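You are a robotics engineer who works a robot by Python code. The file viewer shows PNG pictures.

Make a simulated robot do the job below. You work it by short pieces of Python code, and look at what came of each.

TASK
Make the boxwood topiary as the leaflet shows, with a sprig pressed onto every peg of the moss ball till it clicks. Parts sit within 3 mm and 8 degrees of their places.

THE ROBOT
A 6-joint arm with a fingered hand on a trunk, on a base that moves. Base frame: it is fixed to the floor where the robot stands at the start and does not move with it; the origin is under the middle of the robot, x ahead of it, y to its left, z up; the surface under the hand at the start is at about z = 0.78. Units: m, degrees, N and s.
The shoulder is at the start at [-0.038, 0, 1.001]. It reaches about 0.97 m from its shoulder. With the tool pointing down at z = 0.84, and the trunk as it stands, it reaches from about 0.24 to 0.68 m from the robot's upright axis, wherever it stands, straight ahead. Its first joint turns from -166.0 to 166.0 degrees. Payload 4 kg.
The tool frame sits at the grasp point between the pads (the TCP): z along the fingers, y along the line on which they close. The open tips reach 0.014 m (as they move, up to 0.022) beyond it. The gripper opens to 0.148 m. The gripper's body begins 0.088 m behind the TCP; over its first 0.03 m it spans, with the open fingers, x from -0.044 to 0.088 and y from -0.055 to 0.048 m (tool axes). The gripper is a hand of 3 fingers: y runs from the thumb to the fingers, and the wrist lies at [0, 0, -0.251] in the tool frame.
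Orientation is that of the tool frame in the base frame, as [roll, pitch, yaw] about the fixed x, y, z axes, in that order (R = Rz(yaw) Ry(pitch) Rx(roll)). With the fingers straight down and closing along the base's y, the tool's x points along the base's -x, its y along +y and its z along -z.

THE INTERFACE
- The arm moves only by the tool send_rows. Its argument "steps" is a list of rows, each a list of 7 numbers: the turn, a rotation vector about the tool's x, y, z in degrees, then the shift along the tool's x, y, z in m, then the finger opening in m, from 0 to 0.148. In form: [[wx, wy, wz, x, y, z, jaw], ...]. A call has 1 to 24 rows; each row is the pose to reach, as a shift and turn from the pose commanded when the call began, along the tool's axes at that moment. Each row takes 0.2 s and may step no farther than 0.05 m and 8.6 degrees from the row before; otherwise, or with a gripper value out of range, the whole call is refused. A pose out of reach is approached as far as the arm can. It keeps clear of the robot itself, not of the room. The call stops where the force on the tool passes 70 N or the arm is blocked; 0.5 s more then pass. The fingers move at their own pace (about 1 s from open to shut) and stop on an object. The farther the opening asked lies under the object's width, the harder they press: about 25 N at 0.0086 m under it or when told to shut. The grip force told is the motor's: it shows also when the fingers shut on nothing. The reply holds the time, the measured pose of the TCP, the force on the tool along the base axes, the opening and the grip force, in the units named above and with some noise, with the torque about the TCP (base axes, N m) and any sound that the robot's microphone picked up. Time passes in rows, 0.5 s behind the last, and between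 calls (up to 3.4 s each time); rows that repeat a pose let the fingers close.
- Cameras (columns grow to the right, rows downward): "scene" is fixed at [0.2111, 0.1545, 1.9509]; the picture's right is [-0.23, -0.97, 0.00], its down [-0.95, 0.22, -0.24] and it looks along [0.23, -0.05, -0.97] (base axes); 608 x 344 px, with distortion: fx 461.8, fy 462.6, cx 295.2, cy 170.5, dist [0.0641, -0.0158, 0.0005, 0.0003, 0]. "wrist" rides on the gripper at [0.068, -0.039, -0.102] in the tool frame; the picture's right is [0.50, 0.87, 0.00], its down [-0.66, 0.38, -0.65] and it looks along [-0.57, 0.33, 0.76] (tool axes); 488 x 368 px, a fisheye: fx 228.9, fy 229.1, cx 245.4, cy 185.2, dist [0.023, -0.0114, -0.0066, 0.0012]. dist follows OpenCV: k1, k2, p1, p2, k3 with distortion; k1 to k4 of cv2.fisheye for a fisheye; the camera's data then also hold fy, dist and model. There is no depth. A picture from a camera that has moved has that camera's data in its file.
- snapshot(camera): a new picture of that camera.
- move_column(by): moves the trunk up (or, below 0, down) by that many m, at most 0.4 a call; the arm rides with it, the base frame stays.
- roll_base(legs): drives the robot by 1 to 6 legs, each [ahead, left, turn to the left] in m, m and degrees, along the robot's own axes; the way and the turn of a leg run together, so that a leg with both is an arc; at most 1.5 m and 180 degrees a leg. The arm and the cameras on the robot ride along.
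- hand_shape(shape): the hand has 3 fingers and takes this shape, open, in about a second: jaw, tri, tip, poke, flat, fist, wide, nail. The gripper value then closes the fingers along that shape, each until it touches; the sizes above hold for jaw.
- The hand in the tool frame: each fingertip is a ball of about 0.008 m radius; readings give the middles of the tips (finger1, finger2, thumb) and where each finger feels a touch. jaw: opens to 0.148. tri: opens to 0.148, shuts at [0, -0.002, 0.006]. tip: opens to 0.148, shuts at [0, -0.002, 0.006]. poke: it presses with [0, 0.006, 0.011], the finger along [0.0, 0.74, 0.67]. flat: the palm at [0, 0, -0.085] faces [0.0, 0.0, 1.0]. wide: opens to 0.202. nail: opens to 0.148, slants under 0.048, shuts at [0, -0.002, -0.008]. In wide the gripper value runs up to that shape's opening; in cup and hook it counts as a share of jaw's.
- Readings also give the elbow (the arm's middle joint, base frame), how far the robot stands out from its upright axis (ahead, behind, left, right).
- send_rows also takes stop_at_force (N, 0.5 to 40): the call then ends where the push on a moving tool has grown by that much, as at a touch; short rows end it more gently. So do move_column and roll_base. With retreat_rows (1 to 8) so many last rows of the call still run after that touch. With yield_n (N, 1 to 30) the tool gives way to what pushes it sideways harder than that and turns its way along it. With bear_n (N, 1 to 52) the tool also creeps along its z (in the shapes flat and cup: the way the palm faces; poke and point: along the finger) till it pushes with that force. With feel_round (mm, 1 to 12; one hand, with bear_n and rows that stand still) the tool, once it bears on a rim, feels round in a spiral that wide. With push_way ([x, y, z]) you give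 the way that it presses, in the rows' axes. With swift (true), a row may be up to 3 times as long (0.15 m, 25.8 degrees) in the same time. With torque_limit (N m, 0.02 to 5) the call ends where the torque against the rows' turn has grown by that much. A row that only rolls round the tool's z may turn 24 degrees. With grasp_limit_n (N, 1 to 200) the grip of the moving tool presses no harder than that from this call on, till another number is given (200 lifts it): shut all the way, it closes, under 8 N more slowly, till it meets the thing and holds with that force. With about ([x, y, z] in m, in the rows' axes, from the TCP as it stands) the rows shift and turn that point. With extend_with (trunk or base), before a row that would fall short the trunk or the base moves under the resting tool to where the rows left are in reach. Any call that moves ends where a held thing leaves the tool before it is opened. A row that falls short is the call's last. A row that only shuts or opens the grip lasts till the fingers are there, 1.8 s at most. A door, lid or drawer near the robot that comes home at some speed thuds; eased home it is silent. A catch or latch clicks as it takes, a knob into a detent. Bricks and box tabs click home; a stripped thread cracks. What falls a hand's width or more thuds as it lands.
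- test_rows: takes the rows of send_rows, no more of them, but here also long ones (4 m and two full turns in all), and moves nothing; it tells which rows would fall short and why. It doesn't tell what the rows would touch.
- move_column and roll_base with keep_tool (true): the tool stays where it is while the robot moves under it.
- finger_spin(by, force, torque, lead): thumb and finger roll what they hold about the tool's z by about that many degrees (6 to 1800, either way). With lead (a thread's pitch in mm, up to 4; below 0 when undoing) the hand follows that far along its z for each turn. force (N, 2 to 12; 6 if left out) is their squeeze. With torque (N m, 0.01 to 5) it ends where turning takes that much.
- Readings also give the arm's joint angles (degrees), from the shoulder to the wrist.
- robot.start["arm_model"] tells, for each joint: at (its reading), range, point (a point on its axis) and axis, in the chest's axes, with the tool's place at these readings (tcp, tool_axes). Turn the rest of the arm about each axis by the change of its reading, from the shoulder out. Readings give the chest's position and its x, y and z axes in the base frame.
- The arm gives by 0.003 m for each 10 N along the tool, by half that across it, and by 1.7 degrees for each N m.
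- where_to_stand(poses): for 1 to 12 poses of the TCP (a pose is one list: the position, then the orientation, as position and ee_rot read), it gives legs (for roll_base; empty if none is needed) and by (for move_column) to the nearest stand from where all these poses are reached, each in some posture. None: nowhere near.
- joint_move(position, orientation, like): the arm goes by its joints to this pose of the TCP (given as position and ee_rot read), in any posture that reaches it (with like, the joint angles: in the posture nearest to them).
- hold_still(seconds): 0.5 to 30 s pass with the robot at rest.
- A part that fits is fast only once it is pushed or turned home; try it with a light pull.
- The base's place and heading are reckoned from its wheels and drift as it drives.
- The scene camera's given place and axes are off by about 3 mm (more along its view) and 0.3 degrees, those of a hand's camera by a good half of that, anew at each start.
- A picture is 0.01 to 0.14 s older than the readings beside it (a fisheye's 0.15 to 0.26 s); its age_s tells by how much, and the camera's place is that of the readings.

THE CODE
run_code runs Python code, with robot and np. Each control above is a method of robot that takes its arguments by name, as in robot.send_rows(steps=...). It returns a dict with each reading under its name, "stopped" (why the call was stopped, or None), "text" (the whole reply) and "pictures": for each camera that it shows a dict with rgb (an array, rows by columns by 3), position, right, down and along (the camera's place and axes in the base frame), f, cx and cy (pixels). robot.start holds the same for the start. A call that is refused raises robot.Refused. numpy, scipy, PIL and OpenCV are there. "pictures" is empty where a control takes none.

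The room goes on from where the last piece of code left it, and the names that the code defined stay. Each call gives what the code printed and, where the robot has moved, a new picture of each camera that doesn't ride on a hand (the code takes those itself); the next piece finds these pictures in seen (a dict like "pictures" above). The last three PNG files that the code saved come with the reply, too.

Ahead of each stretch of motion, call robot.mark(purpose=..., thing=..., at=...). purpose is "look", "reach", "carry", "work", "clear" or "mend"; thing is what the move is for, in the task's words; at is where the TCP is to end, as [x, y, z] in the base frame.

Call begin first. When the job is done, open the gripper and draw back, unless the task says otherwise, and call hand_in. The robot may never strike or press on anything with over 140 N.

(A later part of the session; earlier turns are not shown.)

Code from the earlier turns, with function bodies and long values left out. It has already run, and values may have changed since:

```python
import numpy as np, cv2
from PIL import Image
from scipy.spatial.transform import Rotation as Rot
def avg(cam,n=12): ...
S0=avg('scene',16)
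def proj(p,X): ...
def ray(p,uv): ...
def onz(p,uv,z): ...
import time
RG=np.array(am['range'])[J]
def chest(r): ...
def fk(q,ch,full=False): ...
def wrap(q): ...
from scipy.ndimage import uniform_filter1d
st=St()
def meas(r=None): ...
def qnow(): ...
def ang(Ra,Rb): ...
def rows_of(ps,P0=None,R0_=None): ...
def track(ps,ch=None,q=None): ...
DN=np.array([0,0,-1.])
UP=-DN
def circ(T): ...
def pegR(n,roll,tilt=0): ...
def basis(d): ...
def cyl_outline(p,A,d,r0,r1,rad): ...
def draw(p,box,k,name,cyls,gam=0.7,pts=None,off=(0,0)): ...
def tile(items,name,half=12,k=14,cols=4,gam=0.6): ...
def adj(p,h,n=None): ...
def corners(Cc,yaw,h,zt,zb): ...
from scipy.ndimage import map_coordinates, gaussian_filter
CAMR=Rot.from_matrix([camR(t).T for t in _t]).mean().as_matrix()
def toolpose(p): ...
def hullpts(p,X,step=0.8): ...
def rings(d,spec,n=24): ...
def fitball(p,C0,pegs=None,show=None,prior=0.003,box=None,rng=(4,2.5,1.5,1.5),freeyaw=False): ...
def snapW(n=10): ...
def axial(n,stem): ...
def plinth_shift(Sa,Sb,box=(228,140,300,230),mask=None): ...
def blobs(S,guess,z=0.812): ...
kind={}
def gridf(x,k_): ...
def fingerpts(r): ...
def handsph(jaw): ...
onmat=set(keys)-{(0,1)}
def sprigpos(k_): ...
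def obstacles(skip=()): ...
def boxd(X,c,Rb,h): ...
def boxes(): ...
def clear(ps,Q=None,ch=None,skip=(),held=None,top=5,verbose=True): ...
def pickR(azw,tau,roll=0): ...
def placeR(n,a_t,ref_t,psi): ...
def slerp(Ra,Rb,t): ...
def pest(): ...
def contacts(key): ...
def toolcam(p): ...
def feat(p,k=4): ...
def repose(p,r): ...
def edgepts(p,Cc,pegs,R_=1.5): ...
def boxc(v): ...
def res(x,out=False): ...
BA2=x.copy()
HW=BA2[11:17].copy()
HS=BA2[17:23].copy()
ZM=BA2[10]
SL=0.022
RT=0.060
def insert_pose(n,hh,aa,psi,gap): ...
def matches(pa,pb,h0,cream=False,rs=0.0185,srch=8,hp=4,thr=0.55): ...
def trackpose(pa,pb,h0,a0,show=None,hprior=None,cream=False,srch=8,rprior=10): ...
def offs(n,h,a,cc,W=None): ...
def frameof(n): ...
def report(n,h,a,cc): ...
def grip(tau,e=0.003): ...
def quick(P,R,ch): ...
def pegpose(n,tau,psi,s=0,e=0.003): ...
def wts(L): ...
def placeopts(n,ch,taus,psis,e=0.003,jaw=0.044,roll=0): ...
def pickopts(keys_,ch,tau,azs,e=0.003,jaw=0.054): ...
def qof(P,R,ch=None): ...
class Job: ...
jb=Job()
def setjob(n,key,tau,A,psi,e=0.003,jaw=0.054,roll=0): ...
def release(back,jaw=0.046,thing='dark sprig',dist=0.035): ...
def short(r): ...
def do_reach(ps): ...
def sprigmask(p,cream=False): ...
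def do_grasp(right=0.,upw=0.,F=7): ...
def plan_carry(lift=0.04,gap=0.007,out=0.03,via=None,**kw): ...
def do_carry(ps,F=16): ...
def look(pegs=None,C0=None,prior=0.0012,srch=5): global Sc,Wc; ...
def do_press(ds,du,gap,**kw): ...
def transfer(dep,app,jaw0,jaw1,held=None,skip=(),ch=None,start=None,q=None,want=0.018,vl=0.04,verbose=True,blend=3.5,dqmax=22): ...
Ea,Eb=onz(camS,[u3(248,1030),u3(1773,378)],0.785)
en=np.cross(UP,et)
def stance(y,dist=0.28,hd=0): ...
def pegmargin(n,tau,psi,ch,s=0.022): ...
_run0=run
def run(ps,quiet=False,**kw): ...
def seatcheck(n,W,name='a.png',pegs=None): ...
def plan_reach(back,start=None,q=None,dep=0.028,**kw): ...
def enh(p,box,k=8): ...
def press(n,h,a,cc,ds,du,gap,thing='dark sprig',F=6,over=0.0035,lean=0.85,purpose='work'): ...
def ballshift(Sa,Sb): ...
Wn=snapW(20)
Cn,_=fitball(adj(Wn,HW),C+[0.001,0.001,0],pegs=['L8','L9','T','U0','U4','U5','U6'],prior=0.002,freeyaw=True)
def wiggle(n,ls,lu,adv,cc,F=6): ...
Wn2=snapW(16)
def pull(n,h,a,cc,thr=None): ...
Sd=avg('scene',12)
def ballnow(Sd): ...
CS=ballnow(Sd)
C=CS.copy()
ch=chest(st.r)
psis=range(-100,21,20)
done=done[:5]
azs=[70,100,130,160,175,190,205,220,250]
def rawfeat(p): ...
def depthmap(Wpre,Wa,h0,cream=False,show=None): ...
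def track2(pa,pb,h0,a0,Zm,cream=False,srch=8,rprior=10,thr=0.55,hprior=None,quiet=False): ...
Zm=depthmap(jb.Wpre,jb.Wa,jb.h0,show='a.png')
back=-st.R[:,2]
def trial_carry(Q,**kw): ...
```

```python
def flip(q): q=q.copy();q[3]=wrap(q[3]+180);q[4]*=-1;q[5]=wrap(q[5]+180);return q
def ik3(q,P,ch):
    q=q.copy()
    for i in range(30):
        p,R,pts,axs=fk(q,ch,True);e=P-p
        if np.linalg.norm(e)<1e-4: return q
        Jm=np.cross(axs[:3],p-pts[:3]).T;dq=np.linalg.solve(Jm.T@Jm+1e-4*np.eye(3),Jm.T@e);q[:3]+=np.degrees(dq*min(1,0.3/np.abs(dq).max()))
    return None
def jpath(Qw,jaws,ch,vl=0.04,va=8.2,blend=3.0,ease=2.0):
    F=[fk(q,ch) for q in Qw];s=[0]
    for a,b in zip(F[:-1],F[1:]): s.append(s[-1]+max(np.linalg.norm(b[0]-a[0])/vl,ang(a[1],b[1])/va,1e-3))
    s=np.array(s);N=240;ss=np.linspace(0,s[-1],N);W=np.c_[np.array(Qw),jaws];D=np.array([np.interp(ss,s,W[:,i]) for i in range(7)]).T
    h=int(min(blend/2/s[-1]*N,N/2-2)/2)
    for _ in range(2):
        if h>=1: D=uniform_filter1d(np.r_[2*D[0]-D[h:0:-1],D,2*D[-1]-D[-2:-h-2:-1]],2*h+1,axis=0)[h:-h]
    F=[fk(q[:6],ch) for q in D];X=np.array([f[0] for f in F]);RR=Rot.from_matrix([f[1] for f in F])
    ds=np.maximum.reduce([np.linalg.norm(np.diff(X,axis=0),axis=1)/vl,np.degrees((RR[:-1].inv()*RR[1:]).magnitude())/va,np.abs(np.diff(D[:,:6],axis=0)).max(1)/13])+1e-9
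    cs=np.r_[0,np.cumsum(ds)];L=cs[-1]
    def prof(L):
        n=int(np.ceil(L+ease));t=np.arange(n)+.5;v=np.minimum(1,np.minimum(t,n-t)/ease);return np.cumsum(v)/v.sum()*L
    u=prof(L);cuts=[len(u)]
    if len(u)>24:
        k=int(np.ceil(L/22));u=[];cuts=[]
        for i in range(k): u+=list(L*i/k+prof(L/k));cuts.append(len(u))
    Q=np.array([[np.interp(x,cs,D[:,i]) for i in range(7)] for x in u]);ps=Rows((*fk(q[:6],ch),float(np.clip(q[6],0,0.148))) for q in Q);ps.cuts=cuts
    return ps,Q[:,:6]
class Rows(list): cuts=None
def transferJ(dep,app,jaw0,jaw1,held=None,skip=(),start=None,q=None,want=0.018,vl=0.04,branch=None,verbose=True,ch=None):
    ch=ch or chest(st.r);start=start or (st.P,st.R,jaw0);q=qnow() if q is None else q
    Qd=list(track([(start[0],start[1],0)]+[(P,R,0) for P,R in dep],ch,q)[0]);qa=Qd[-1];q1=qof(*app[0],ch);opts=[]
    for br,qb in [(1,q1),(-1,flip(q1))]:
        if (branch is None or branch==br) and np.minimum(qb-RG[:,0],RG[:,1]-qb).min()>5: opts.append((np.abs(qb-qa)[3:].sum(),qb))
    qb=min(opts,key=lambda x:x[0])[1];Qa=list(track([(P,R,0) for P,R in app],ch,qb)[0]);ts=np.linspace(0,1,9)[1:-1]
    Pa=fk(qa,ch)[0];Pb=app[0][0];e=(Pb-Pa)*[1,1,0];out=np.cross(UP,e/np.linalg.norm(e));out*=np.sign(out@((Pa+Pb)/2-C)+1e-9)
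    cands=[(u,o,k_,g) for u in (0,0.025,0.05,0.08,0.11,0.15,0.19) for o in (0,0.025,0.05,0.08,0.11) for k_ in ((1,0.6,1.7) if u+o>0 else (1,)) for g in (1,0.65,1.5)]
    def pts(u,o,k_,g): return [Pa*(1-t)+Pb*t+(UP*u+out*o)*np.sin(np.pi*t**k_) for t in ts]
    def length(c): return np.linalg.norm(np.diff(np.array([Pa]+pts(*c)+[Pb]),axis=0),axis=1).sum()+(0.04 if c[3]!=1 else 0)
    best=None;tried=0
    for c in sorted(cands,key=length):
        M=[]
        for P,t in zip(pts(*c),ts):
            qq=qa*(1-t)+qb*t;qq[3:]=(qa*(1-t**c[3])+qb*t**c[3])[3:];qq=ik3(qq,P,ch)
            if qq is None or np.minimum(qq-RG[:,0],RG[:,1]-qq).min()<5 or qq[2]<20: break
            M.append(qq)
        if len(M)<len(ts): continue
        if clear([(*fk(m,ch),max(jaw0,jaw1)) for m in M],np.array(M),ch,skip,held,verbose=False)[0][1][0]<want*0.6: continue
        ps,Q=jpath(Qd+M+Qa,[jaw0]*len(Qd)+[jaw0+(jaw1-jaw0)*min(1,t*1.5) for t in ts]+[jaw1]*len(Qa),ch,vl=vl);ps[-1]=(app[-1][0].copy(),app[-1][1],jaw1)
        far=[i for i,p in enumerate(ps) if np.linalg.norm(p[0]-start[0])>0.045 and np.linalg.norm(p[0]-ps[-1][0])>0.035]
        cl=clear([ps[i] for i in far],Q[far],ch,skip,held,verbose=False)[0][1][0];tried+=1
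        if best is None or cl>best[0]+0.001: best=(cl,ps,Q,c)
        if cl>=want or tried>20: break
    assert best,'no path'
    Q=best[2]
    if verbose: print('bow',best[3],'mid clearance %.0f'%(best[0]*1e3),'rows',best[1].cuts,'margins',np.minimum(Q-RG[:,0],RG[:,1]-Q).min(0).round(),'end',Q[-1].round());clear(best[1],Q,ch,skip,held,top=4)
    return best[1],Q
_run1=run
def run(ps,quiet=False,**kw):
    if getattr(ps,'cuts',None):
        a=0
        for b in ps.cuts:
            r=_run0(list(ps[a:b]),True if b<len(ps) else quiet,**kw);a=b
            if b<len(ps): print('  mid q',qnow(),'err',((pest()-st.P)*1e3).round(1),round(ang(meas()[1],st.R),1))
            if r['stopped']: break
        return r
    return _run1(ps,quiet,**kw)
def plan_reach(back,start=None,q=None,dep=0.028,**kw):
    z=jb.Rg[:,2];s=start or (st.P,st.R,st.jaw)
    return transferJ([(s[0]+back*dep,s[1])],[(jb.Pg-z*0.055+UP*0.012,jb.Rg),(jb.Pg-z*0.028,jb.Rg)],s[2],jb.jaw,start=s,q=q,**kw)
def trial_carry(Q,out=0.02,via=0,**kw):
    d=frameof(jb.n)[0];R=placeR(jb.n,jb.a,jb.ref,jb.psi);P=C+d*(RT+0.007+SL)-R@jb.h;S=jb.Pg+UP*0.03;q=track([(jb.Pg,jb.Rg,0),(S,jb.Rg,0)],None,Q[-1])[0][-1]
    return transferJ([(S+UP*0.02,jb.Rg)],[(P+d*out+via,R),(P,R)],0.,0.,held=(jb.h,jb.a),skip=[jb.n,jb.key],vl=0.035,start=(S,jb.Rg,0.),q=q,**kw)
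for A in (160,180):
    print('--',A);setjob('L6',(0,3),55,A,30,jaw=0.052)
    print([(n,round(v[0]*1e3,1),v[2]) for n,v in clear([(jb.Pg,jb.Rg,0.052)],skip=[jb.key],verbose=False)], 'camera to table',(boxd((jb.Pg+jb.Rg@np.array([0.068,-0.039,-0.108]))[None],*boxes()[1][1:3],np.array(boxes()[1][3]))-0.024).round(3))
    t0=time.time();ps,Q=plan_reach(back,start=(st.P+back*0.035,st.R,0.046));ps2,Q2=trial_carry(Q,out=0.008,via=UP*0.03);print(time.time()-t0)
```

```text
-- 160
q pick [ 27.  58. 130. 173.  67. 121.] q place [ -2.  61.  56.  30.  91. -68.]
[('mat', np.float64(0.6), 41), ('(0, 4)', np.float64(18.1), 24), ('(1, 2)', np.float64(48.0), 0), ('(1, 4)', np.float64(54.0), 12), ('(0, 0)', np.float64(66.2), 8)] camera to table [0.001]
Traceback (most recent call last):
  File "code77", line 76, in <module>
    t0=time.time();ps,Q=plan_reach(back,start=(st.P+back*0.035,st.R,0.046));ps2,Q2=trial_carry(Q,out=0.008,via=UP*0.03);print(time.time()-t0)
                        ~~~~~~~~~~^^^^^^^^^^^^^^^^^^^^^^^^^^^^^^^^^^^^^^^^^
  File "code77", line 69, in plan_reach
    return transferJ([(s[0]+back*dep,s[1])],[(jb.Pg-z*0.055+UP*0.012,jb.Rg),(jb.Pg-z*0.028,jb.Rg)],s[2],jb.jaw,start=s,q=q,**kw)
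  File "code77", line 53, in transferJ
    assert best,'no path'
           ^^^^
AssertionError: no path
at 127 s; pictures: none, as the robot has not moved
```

```python
import inspect
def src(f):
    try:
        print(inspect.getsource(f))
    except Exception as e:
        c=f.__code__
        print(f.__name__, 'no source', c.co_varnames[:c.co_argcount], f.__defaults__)
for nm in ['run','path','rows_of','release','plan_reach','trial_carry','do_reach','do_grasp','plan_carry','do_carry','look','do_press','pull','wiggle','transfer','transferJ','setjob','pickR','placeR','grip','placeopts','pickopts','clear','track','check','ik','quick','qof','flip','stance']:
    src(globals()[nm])
print(done, onmat)
```

```text
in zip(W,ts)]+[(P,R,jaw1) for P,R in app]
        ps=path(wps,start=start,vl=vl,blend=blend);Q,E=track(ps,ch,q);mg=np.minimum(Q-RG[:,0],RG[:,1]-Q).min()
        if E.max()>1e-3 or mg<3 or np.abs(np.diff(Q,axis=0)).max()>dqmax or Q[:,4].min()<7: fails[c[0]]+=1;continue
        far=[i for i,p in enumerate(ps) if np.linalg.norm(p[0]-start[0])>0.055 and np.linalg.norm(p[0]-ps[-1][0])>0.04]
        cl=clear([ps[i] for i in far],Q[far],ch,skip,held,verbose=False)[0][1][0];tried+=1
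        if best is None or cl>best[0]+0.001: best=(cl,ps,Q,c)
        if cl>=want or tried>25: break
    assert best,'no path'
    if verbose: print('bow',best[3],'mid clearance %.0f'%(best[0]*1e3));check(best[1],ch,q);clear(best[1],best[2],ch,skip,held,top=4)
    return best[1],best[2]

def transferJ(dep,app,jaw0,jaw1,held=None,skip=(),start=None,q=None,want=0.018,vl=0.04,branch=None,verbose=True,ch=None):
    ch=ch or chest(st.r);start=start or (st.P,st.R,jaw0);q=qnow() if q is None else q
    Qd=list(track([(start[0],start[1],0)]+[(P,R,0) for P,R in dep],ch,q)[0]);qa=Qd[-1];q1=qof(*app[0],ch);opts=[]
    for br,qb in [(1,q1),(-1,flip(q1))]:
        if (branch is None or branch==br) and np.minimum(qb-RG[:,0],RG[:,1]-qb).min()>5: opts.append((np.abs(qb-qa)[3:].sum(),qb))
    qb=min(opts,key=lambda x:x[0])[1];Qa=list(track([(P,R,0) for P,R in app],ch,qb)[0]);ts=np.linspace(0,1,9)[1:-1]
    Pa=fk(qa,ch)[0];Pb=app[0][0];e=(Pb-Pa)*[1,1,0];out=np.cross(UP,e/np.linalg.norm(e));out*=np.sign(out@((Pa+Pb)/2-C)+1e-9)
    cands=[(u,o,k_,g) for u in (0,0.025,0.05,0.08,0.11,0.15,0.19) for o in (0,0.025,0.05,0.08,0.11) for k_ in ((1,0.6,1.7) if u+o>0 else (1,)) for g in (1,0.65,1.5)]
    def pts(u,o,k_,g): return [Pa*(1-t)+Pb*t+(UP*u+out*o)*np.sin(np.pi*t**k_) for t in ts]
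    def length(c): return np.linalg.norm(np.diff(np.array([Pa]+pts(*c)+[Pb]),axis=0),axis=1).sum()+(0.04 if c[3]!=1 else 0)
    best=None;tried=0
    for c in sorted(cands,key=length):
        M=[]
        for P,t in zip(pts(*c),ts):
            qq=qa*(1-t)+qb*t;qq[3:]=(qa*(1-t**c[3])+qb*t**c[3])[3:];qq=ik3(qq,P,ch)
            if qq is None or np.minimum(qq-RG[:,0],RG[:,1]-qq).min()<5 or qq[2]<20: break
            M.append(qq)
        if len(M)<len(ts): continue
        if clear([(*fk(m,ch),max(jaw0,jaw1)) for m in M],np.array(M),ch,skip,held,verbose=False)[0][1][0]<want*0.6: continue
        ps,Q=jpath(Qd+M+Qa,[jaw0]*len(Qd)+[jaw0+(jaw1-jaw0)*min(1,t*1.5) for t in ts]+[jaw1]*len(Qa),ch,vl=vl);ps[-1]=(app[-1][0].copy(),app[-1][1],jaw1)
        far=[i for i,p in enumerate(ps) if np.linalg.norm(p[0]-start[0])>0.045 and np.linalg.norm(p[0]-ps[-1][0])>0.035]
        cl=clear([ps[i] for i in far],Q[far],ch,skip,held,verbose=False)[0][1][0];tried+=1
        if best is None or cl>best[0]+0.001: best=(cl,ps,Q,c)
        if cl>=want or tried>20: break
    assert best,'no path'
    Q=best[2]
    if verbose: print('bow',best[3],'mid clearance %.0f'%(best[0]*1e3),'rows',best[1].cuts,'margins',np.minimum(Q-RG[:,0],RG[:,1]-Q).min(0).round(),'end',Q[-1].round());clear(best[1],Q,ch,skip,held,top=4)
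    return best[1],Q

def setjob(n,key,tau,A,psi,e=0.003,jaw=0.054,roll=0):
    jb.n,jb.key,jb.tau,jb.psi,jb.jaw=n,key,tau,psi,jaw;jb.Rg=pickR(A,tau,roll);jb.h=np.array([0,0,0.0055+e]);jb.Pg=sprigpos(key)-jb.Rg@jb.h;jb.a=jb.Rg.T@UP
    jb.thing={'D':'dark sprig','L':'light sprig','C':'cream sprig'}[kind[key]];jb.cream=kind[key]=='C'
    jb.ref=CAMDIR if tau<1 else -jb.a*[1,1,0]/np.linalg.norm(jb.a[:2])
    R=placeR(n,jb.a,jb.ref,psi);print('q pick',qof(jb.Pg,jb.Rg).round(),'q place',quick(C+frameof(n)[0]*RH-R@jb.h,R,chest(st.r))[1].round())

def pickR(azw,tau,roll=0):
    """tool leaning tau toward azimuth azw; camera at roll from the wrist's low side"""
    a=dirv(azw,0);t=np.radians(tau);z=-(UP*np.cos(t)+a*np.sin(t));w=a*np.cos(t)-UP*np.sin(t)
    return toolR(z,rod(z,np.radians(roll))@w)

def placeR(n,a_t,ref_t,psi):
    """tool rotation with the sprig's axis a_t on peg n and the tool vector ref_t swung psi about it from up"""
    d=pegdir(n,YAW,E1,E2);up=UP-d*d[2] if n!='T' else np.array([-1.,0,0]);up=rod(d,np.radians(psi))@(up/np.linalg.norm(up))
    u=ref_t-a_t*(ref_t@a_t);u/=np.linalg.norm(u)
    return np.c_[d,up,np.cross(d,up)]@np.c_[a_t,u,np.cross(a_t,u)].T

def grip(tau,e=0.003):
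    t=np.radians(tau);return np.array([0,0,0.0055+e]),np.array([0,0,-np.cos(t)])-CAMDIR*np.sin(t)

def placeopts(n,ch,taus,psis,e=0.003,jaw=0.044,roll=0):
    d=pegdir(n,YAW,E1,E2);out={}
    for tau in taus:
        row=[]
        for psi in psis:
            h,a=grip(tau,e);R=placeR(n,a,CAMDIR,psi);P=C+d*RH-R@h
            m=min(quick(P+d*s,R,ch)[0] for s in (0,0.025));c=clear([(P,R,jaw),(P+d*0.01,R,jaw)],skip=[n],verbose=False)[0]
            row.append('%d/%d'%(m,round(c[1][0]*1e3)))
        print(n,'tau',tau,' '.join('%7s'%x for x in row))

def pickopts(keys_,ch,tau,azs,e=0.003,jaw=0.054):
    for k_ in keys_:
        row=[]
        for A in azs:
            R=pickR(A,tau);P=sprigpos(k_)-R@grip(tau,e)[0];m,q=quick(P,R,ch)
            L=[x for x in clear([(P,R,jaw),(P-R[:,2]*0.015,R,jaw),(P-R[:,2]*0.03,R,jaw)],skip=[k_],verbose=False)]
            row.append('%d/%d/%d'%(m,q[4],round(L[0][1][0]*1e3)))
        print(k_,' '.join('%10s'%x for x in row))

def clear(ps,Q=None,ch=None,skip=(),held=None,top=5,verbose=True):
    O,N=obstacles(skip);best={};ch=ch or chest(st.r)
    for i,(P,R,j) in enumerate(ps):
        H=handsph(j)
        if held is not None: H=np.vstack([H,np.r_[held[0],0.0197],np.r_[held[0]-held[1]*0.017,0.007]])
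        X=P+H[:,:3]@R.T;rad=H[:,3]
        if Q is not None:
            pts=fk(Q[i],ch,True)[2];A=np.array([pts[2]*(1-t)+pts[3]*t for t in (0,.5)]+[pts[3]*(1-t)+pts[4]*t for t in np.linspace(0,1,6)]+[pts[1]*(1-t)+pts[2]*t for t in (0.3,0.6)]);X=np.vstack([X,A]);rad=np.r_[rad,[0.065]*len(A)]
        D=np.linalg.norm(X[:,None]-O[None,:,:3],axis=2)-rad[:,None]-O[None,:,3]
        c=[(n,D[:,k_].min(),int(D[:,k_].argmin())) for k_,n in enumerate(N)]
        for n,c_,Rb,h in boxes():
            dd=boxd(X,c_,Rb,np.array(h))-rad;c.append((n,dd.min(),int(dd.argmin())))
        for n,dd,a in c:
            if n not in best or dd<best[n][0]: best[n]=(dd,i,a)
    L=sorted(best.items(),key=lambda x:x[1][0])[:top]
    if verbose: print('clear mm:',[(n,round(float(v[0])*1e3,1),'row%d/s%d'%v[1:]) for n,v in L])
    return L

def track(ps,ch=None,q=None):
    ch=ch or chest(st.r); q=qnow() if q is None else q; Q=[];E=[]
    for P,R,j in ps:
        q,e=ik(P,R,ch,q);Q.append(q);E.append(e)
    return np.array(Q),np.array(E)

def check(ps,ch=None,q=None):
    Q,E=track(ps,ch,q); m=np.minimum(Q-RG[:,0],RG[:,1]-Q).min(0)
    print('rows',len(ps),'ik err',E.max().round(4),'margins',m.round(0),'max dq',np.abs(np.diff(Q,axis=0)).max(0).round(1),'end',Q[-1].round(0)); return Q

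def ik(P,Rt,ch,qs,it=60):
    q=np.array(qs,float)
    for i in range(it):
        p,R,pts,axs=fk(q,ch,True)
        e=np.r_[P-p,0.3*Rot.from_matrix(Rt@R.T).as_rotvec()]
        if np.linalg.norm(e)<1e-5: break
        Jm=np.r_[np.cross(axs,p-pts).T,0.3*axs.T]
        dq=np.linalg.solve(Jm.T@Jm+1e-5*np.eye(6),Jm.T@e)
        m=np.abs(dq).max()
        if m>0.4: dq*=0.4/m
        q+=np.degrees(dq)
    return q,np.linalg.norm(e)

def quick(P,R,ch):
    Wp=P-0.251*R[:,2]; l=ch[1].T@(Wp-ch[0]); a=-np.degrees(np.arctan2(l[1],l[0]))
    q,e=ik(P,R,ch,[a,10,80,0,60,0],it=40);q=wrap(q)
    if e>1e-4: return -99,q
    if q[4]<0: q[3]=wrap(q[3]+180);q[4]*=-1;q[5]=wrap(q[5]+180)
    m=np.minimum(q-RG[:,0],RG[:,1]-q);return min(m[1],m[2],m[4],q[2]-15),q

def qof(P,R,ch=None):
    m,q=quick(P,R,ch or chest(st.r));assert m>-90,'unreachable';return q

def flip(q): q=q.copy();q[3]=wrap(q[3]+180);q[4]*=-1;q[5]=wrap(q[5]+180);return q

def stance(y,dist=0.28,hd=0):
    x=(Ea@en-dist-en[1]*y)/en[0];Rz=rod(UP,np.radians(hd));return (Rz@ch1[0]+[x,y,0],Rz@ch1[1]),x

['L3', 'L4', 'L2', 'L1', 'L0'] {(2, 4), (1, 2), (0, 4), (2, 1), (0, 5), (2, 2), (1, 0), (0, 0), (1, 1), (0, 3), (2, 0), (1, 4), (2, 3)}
at 127 s; pictures: none, as the robot has not moved
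```

```python
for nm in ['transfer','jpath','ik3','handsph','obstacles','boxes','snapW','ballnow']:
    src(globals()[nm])
print(RG)
from PIL import Image
p=avg('scene',6)
Image.fromarray(np.clip(p['rgb'],0,255).astype(np.uint8)).resize((1216,688),Image.LANCZOS).save('a.png')
```

```text
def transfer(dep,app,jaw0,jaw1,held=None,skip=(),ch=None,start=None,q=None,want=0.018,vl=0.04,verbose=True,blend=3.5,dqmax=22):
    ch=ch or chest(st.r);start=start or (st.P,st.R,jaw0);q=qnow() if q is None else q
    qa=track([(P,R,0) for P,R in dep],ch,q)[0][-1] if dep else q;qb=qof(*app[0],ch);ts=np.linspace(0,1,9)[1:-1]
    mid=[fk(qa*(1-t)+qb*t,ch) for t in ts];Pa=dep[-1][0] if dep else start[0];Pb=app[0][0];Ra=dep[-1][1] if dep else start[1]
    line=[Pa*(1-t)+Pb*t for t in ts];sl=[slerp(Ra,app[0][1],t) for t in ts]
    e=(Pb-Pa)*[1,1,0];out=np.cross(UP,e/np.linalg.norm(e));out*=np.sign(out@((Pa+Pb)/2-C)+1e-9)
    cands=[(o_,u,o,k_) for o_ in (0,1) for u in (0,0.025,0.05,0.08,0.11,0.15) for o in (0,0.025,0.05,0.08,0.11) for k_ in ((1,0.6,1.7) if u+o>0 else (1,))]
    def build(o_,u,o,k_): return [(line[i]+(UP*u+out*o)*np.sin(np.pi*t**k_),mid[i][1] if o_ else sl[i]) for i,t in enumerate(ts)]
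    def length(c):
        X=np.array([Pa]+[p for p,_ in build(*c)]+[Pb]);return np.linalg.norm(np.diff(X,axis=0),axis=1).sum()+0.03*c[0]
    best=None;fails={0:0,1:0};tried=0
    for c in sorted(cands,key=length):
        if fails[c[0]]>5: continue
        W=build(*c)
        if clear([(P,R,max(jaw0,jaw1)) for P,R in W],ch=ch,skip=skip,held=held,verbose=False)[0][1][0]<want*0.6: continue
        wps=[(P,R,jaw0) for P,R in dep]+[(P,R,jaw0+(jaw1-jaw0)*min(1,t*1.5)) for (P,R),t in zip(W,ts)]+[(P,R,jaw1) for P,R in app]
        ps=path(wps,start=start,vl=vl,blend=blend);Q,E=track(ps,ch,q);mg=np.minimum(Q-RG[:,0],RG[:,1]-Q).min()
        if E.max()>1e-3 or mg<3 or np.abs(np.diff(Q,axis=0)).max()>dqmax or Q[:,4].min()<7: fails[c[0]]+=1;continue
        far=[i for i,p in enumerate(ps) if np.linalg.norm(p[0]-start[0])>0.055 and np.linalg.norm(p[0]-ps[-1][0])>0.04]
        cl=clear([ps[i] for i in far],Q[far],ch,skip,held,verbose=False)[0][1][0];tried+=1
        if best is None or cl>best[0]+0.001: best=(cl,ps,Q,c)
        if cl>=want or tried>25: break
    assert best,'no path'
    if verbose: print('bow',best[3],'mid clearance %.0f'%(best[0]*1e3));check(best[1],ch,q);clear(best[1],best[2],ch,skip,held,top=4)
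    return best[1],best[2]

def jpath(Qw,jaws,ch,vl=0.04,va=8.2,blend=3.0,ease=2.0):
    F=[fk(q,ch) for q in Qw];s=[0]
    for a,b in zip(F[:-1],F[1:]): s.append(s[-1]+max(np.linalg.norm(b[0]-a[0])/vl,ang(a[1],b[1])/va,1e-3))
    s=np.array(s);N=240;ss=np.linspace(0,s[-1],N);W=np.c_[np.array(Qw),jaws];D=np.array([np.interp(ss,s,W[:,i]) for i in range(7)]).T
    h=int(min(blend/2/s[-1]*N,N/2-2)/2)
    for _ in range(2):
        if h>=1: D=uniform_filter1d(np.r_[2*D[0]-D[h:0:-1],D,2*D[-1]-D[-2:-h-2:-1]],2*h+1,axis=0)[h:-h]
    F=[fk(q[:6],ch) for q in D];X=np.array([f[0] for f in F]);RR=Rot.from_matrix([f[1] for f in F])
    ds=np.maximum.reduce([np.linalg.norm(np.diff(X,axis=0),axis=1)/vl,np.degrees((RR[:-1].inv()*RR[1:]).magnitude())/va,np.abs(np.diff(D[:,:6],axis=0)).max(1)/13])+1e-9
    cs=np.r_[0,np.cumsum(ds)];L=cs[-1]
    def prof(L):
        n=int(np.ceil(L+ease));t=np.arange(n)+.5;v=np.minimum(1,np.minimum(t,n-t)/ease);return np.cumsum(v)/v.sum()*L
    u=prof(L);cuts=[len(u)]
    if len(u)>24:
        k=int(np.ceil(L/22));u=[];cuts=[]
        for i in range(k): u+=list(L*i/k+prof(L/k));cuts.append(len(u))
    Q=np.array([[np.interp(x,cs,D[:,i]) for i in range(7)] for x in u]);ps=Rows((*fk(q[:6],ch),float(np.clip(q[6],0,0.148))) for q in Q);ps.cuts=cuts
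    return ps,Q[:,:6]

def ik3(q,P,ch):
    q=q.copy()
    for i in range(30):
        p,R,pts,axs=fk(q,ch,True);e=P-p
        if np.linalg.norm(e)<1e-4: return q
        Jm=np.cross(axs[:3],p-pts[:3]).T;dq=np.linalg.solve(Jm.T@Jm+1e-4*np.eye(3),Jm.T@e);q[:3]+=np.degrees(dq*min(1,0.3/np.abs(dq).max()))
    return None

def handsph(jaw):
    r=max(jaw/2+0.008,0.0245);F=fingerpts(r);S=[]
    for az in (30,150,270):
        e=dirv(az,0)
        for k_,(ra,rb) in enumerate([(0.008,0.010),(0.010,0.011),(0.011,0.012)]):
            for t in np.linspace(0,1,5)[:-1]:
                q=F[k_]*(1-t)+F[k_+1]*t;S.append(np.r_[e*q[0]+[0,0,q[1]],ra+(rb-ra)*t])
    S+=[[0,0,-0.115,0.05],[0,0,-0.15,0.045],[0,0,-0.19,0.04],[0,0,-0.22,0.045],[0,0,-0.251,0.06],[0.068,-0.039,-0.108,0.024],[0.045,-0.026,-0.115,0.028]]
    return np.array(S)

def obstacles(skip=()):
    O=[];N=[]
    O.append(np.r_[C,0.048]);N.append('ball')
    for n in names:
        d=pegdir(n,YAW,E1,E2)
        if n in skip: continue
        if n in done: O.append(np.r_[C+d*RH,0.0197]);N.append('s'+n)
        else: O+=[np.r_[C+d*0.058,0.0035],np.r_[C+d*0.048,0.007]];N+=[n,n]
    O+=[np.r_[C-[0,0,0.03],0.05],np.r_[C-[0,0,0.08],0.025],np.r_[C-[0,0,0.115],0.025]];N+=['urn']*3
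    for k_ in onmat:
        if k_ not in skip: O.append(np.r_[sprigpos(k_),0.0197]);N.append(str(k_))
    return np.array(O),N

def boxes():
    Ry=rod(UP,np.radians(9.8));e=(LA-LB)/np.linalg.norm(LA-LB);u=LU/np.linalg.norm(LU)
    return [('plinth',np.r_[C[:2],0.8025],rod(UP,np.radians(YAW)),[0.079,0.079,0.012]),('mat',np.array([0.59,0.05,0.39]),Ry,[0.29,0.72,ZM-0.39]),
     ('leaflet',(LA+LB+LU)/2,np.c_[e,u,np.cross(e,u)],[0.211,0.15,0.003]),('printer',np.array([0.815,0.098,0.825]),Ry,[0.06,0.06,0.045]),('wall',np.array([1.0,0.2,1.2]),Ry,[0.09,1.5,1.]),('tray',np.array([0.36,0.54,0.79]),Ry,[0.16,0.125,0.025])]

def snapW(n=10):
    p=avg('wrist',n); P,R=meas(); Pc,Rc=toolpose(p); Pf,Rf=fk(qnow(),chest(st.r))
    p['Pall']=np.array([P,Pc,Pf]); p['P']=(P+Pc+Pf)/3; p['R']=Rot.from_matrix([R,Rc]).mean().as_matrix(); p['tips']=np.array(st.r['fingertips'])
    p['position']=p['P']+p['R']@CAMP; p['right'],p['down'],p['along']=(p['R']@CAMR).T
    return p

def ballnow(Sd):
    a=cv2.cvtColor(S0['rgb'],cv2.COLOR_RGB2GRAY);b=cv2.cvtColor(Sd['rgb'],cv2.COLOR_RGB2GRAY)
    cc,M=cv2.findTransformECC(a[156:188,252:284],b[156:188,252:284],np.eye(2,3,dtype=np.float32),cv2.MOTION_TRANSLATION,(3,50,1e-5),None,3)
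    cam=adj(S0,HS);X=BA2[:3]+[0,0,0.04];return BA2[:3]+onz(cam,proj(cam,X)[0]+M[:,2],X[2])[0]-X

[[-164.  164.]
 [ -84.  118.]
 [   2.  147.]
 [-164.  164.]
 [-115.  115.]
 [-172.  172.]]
at 127 s; pictures: a.png
```

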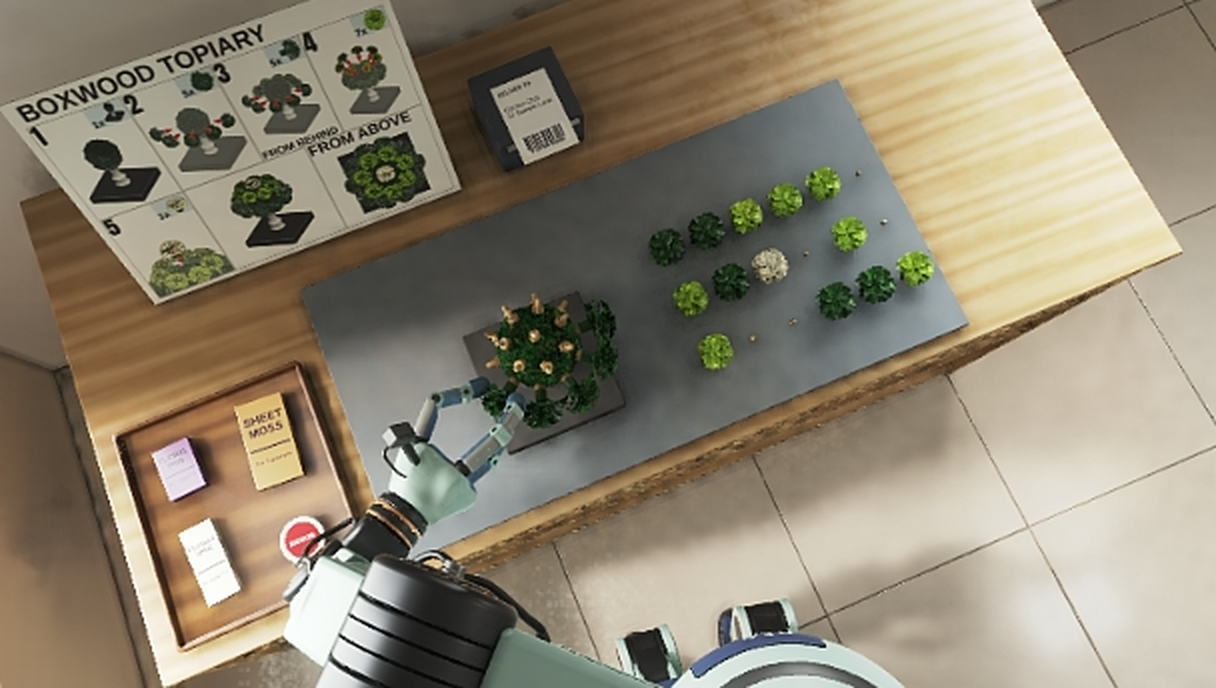

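```python
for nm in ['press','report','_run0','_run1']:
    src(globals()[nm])
ch=chest(st.r)
print('psis', (-30,0,15,30,45,60))
placeopts('L6',ch,(40,45,50,55,60),(-30,0,15,30,45,60))
print('psis', (-30,0,15,30,45,60,80))
placeopts('L5',ch,(10,20,30,40),(-30,0,15,30,45,60,80))
azs=(10,40,70,100,130,160,175,190,220,280)
print(azs)
for tau in (45,50,55):
    print(tau);pickopts([(0,3),(0,4),(1,1),(2,0),(2,1)],ch,tau,azs,jaw=0.052)
```

```text
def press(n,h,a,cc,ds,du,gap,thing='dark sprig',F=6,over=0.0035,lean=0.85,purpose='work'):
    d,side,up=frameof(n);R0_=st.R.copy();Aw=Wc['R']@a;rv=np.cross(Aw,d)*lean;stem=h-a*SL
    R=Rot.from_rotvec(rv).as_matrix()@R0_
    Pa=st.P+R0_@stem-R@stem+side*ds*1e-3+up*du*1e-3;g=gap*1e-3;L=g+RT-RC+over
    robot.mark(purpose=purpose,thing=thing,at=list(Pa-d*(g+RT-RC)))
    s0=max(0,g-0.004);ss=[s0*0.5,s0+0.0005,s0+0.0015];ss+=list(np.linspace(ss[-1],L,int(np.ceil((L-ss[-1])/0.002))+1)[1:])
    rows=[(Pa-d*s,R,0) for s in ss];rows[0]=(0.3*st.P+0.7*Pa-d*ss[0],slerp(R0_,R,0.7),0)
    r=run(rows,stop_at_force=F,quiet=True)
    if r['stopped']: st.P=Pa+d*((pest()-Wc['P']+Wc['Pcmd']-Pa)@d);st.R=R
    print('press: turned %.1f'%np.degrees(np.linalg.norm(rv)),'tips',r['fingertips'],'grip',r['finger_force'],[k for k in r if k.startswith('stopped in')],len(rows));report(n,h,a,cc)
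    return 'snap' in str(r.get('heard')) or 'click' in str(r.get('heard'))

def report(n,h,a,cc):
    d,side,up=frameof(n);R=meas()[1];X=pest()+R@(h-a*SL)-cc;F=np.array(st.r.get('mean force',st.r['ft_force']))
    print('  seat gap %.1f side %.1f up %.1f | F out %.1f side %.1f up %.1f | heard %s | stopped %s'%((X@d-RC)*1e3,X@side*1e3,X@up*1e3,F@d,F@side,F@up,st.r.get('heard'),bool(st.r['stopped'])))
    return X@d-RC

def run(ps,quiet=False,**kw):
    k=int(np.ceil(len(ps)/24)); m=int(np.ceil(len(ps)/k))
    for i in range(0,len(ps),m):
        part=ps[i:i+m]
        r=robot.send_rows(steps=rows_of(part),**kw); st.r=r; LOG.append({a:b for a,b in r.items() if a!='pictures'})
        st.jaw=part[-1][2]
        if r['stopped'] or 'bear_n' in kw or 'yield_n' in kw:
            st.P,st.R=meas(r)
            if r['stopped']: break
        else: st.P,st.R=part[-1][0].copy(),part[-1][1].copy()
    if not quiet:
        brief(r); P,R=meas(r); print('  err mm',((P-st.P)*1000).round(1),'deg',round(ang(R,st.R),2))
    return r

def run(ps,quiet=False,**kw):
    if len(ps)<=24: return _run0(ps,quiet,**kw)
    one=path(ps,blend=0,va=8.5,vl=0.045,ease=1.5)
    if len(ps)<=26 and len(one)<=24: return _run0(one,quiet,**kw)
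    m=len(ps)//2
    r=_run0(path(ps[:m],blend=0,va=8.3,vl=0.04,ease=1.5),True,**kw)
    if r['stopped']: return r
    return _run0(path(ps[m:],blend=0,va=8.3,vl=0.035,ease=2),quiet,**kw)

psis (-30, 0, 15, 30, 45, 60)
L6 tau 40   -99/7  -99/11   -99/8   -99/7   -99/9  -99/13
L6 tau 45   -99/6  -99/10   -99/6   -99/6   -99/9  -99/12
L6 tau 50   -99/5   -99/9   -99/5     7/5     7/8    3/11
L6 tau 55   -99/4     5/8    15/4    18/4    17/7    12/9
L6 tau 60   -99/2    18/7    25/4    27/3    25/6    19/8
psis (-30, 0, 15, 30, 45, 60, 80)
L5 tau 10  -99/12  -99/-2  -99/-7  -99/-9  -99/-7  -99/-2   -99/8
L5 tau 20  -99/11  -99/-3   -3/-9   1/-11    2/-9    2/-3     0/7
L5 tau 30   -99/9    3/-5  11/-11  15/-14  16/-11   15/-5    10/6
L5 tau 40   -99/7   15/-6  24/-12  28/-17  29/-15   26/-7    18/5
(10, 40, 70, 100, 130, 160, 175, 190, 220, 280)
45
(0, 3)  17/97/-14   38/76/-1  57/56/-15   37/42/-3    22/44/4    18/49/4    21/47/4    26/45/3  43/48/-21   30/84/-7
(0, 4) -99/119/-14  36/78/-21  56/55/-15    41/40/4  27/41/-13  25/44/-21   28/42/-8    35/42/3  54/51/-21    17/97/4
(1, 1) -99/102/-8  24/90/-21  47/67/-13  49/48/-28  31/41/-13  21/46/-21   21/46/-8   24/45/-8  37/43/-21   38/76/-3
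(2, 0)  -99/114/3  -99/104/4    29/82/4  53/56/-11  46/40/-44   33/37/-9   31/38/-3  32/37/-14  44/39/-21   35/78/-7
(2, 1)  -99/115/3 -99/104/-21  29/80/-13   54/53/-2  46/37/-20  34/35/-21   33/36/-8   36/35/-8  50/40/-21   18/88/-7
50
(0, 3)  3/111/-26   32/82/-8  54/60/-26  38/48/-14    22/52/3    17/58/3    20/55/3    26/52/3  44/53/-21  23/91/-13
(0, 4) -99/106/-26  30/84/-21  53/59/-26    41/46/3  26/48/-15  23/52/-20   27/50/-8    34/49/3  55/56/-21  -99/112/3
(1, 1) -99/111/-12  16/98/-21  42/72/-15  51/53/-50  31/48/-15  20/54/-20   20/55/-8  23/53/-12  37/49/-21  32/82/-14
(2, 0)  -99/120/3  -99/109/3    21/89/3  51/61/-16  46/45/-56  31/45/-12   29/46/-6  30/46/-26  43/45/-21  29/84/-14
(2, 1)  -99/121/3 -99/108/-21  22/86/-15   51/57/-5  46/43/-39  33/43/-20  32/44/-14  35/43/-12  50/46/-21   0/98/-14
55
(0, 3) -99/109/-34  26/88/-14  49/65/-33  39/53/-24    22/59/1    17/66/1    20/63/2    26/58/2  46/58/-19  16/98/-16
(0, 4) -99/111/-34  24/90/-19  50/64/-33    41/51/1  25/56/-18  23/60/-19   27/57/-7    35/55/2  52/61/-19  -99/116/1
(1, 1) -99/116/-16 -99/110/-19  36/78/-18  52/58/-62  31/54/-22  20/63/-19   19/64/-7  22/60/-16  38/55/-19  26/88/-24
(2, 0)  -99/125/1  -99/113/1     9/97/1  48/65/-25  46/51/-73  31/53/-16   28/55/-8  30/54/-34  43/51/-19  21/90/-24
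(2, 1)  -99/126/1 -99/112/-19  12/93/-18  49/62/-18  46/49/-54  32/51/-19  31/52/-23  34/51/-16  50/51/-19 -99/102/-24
at 127 s; pictures: none, as the robot has not moved
```

```python
import time
back=-st.R[:,2]
S_rel=(st.P+back*0.035,st.R,0.046);q_rel=track([S_rel])[0][-1]
print(qnow().round(),q_rel.round())
for key,A in [((0,3),175),((0,3),190),((0,3),130),((0,4),100),((0,4),190),((2,0),70)]:
    print('=====',key,A)
    try:
        setjob('L6',key,53,A,30,jaw=0.052)
        t0=time.time()
        ps,Q=plan_reach(back,start=S_rel,q=q_rel,dep=0.02)
        print('reach rows',len(ps),round(time.time()-t0))
        ps2,Q2=trial_carry(Q,out=0.008,via=UP*0.03)
        print('carry rows',len(ps2))
    except Exception as e: print('fail',repr(e))
```

```text
[ -55.   56.  104.  -72.   84. -102.] [ -59.   55.  102.  -68.   86. -104.]
===== (0, 3) 175
q pick [ 35.  57. 127. 150.  61. 119.] q place [ -2.  63.  52.  30.  94. -67.]
bow (0.025, 0.08, 0.6, 1.5) mid clearance 24 rows [16, 32] margins [101.  63.   7.  97.  29.  68.] end [ 38.  54. 131. -31. -62. -63.]
clear mm: [('(0, 3)', 18.0, 'row31/s12'), ('mat', 18.8, 'row31/s0'), ('sL0', 22.5, 'row0/s24'), ('sL1', 24.2, 'row4/s28')]
reach rows 32 4
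bow (0, 0, 1, 1) mid clearance 24 rows [16] margins [129.  51.  16. 134.  16. 107.] end [ -2.  67.  44.  30.  98. -65.]
clear mm: [('ball', 17.0, 'row15/s44'), ('urn', 22.0, 'row15/s44'), ('L5', 23.6, 'row15/s25'), ('(0, 4)', 24.1, 'row0/s24')]
carry rows 16
===== (0, 3) 190
q pick [ 42.  57. 120. 128.  56. 121.] q place [ -2.  63.  52.  30.  94. -67.]
bow (0, 0.08, 0.6, 1) mid clearance 18 rows [15, 30] margins [102.  64.   5.  97.  31.  68.] end [ 45.  54. 124. -55. -57. -60.]
clear mm: [('(0, 4)', 16.0, 'row29/s24'), ('(0, 3)', 18.0, 'row29/s12'), ('sL1', 18.2, 'row4/s28'), ('mat', 18.8, 'row29/s0')]
reach rows 30 2
bow (0, 0, 1, 1) mid clearance 22 rows [17] margins [123.  51.  20. 110.  16. 107.] end [ -2.  67.  44.  30.  98. -65.]
clear mm: [('ball', 17.0, 'row16/s44'), ('(0, 4)', 18.9, 'row0/s26'), ('urn', 22.0, 'row16/s44'), ('sL4', 22.1, 'row10/s4')]
carry rows 17
===== (0, 3) 130
q pick [  10.   56.  125. -143.   57.  125.] q place [ -2.  63.  52.  30.  94. -67.]
bow (0.025, 0.08, 0.6, 1.5) mid clearance 18 rows [18, 36] margins [102.  63.   7.  97.  29.  68.] end [  8.  53. 129.  39. -58. -54.]
clear mm: [('(0, 3)', 18.0, 'row35/s24'), ('sL1', 18.0, 'row5/s28'), ('sL2', 18.5, 'row7/s28'), ('mat', 18.8, 'row35/s0')]
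reach rows 36 4
bow (0, 0, 1, 1) mid clearance 27 rows [17] margins [154.  51.  18. 126.  16. 107.] end [ -2.  67.  44.  30.  98. -65.]
clear mm: [('ball', 17.0, 'row16/s44'), ('urn', 22.0, 'row16/s44'), ('L5', 23.6, 'row16/s25'), ('sL4', 27.8, 'row11/s44')]
carry rows 17
===== (0, 4) 100
q pick [   9.   58.  105. -100.   49.  106.] q place [ -2.  63.  52.  30.  94. -67.]
bow (0.11, 0.025, 0.6, 1) mid clearance 16 rows [16, 32] margins [103.  62.  16.  67.  29.  66.] end [  6.  56. 108. -97.  50. 106.]
clear mm: [('(0, 3)', 7.6, 'row30/s0'), ('(1, 2)', 13.8, 'row31/s8'), ('(0, 4)', 18.0, 'row31/s12'), ('mat', 18.8, 'row31/s0')]
reach rows 32 11
bow (0, 0, 1, 1) mid clearance 23 rows [20] margins [148.  51.  28.  14.  16.  56.] end [  -2.   67.   44. -150.  -98.  115.]
clear mm: [('ball', 17.0, 'row19/s44'), ('urn', 22.0, 'row19/s44'), ('(0, 3)', 22.5, 'row2/s44'), ('L5', 23.6, 'row19/s25')]
carry rows 20
===== (0, 4) 190
q pick [ 46.  59. 112. 119.  53. 129.] q place [ -2.  63.  52.  30.  94. -67.]
bow (0.08, 0.025, 0.6, 1) mid clearance 27 rows [14, 28] margins [104.  62.   7.  97.  30.  68.] end [ 49.  56. 116. -64. -53. -52.]
clear mm: [('(0, 5)', 16.0, 'row27/s24'), ('(0, 3)', 16.5, 'row27/s0'), ('(0, 4)', 18.0, 'row27/s24'), ('mat', 18.8, 'row27/s0')]
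reach rows 28 3
bow (0, 0, 1, 1) mid clearance 23 rows [17] margins [118.  51.  25. 101.  16. 107.] end [ -2.  67.  44.  30.  98. -65.]
clear mm: [('(0, 3)', 15.6, 'row0/s1'), ('ball', 17.0, 'row16/s44'), ('(0, 5)', 19.2, 'row0/s26'), ('urn', 22.0, 'row16/s44')]
carry rows 17
===== (2, 0) 70
q pick [-14.  87.  31. -43.  94.  75.] q place [ -2.  63.  52.  30.  94. -67.]
fail AssertionError('unreachable')
at 127 s; pictures: none, as the robot has not moved
```

```python
setjob('L6',(0,3),53,178,30,jaw=0.052)
clear([(jb.Pg,jb.Rg,jb.jaw)],np.array([qof(jb.Pg,jb.Rg)]),skip=[jb.key])
H=handsph(0.052);X=jb.Pg+H[:,:3]@jb.Rg.T;print('lowest',np.sort((X[:,2]-H[:,3]-ZM)*1e3)[:6].round(1),'cam',X[-2:].round(3),'edge dist',((X[-2:]-Ea)@en).round(3))
release(back)
ps,Q=plan_reach(back,dep=0.02)
t=robot.test_rows(steps=rows_of(ps[:ps.cuts[0]]));print(t['text'])
print(Q.round()[::3])
```

```text
q pick [ 37.  57. 126. 146.  60. 119.] q place [ -2.  63.  52.  30.  94. -67.]
clear mm: [('mat', 1.9, 'row0/s0'), ('(0, 4)', 9.1, 'row0/s24'), ('(1, 4)', 54.7, 'row0/s12'), ('(1, 2)', 57.7, 'row0/s0'), ('(0, 5)', 58.5, 'row0/s27')]
lowest [1.9 1.9 3.1 3.1 4.3 4.3] cam [[ 0.327 -0.218  0.819]
 [ 0.338 -0.219  0.844]] edge dist [-0.028 -0.018]
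released None None [1.0, 0.0, 0.0] None
bow (0.025, 0.08, 0.6, 1.5) mid clearance 24 rows [16, 32] margins [101.  63.   7.  97.  29.  68.] end [ 39.  54. 130. -36. -61. -63.]
clear mm: [('(0, 3)', 18.0, 'row31/s12'), ('mat', 18.8, 'row31/s0'), ('sL0', 22.5, 'row0/s24'), ('sL2', 24.4, 'row6/s28')]
every row is in reach
fingertips at the last pose, as now bent (base frame): [[0.311, -0.039, 0.914], [0.341, 0.005, 0.903], [0.364, -0.041, 0.919]]
[[ -60.   55.  103.  -67.   86. -104.]
 [ -61.   44.  123.  -64.   75. -101.]
 [ -48.   34.  131.  -61.   59.  -97.]
 [ -34.   27.  135.  -58.   46.  -93.]
 [ -19.   23.  137.  -56.   32.  -89.]
 [  -9.   22.  138.  -54.   22.  -86.]
 [   1.   22.  139.  -52.   12.  -84.]
 [  15.   24.  139.  -49.   -4.  -79.]
 [  27.   30.  139.  -45.  -23.  -74.]
 [  36.   39.  138.  -42.  -43.  -68.]
 [  40.   53.  131.  -37.  -61.  -63.]]
at 129 s; pictures: scene
```

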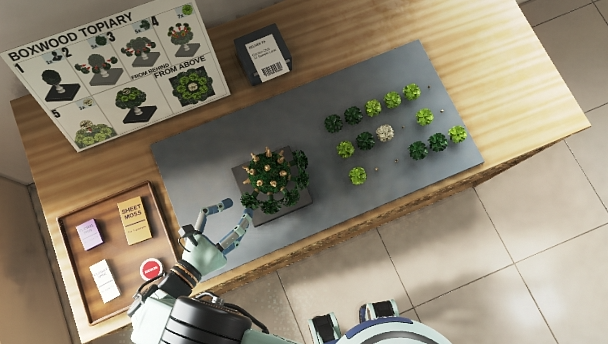

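```python
def run_checked(ps,**kw):
    a=0
    for b in getattr(ps,'cuts',None) or [len(ps)]:
        part=list(ps[a:b]);t=robot.test_rows(steps=rows_of(part[:24]))['text'];assert t.startswith('every row'),t
        r=(_run0 if len(part)<=24 else _run1)(part,True,**kw);a=b
        print('  q',qnow().round(),'err',((pest()-st.P)*1e3).round(1),round(ang(meas()[1],st.R),1),r['stopped'],r.get('heard'))
        if r['stopped']: break
    return r
def do_reach(ps):
    robot.mark(purpose='reach',thing=jb.thing,at=list(jb.Pg));r=run_checked(ps);short(r);assert not r['stopped']
    jb.Wpre=snapW(10);p=jb.Wpre;cam=adj(p,HW);c=proj(cam,sprigpos(jb.key))[0]
    draw(cam,(int(c[0])-100,max(0,int(c[1])-80),int(c[0])+100,int(c[1])+90),5,'c.png',[(sprigpos(jb.key),UP,-0.010,0.012,0.0197),(sprigpos(jb.key),DN,0.010,SL,0.006,(255,255,0))])
def do_carry(ps,F=16):
    robot.mark(purpose='carry',thing=jb.thing,at=list(ps[-1][0]-frameof(jb.n)[0]*0.017));r=run_checked(ps,grasp_limit_n=F);short(r);assert not r['stopped']
do_reach(ps)
```

```text
q [ -8.  22. 138. -54.  22. -86.] err [ 3.2 -0.9 -1. ] 0.3 None None
  q [ 39.  54. 130. -36. -60. -62.] err [3.2 0.5 0.4] 0.3 None None
t 136.6 stopped None heard None F [-0.2, -0.7, -0.6] err [3.2 0.5 0.4] q [ 39.1  53.9 129.6 -36.2 -60.5 -62. ] w 0.0517
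at 137 s; pictures: scene, c.png
```

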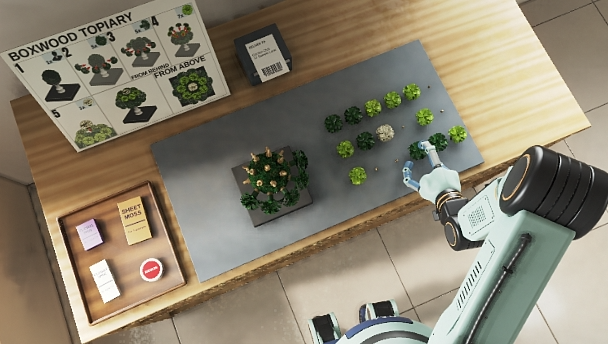

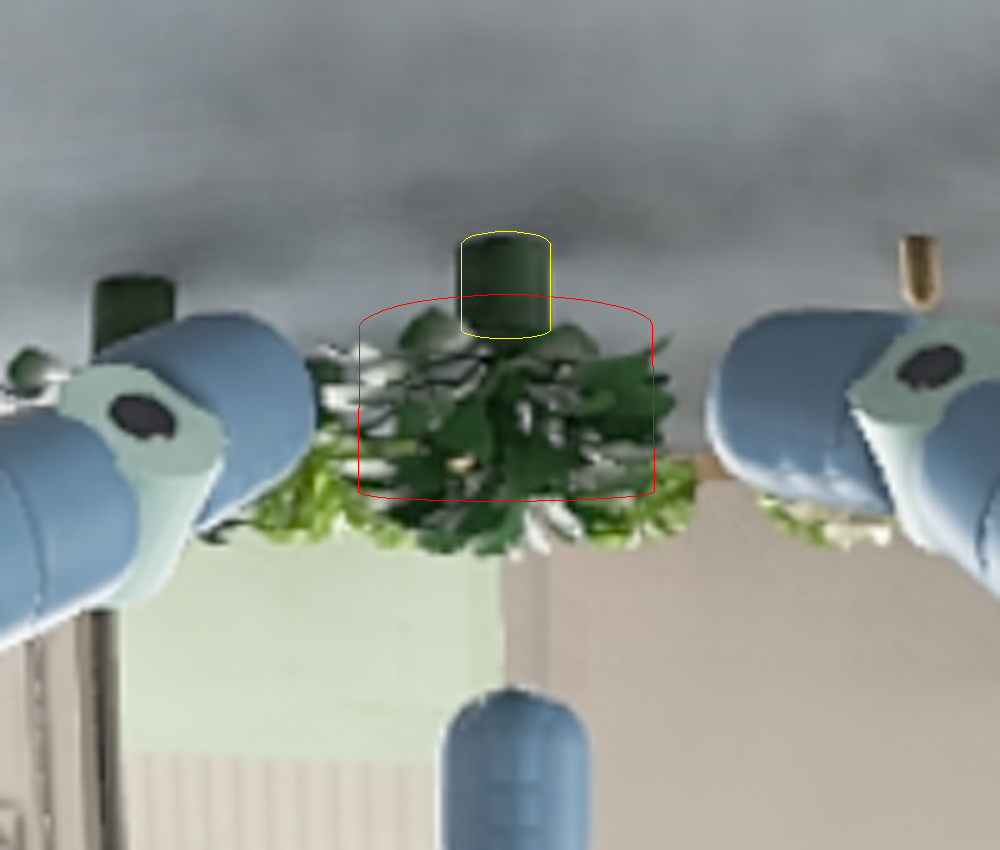

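```python
print((jb.Wpre['Pall']-st.P)*1e3)
do_grasp(right=-0.4)
```

```text
[[ 3.2518  1.4035  0.3896]
 [ 4.5087  1.162   0.2946]
 [ 3.1496 -0.3806  0.4381]]
t 137.9 stopped None heard None F [-0.5, 0.4, 0.7] err [ 4.2 -0.3 -1.5] q [ 37.2  56.8 125.2 -34.9 -59.3 -61. ] w 0.0517
off target [ 0.9 -0.9 -1.8] [None, None, [0.0055, -0.0366, 0.0154]]
t 139.2 stopped None heard None F [-0.1, -0.4, -0.2] err [ 4.5 -0.3 -1. ] q [ 37.2  56.7 125.2 -34.9 -59.3 -61. ] w 0.039
tips [[0.0228, 0.0132, 0.0052], [-0.0226, 0.0133, 0.006], [-0.0001, -0.0252, 0.0052]] circ (array([0.0001, 0.0007, 0.0055]), np.float64(0.025928764339648705)) h0 [0.0003 0.0006 0.0067]
normal elev [-28.  40. -40.]
track: n 377 inl 350 shift [-0.1 -0.  -0.1] rot [-0.  -0.3  0. ] axis change 0.2 h [0.0002 0.0006 0.0066] stem [ 0.0154 -0.0082  0.0199]
at 139 s; pictures: scene, b.png, a.png
```

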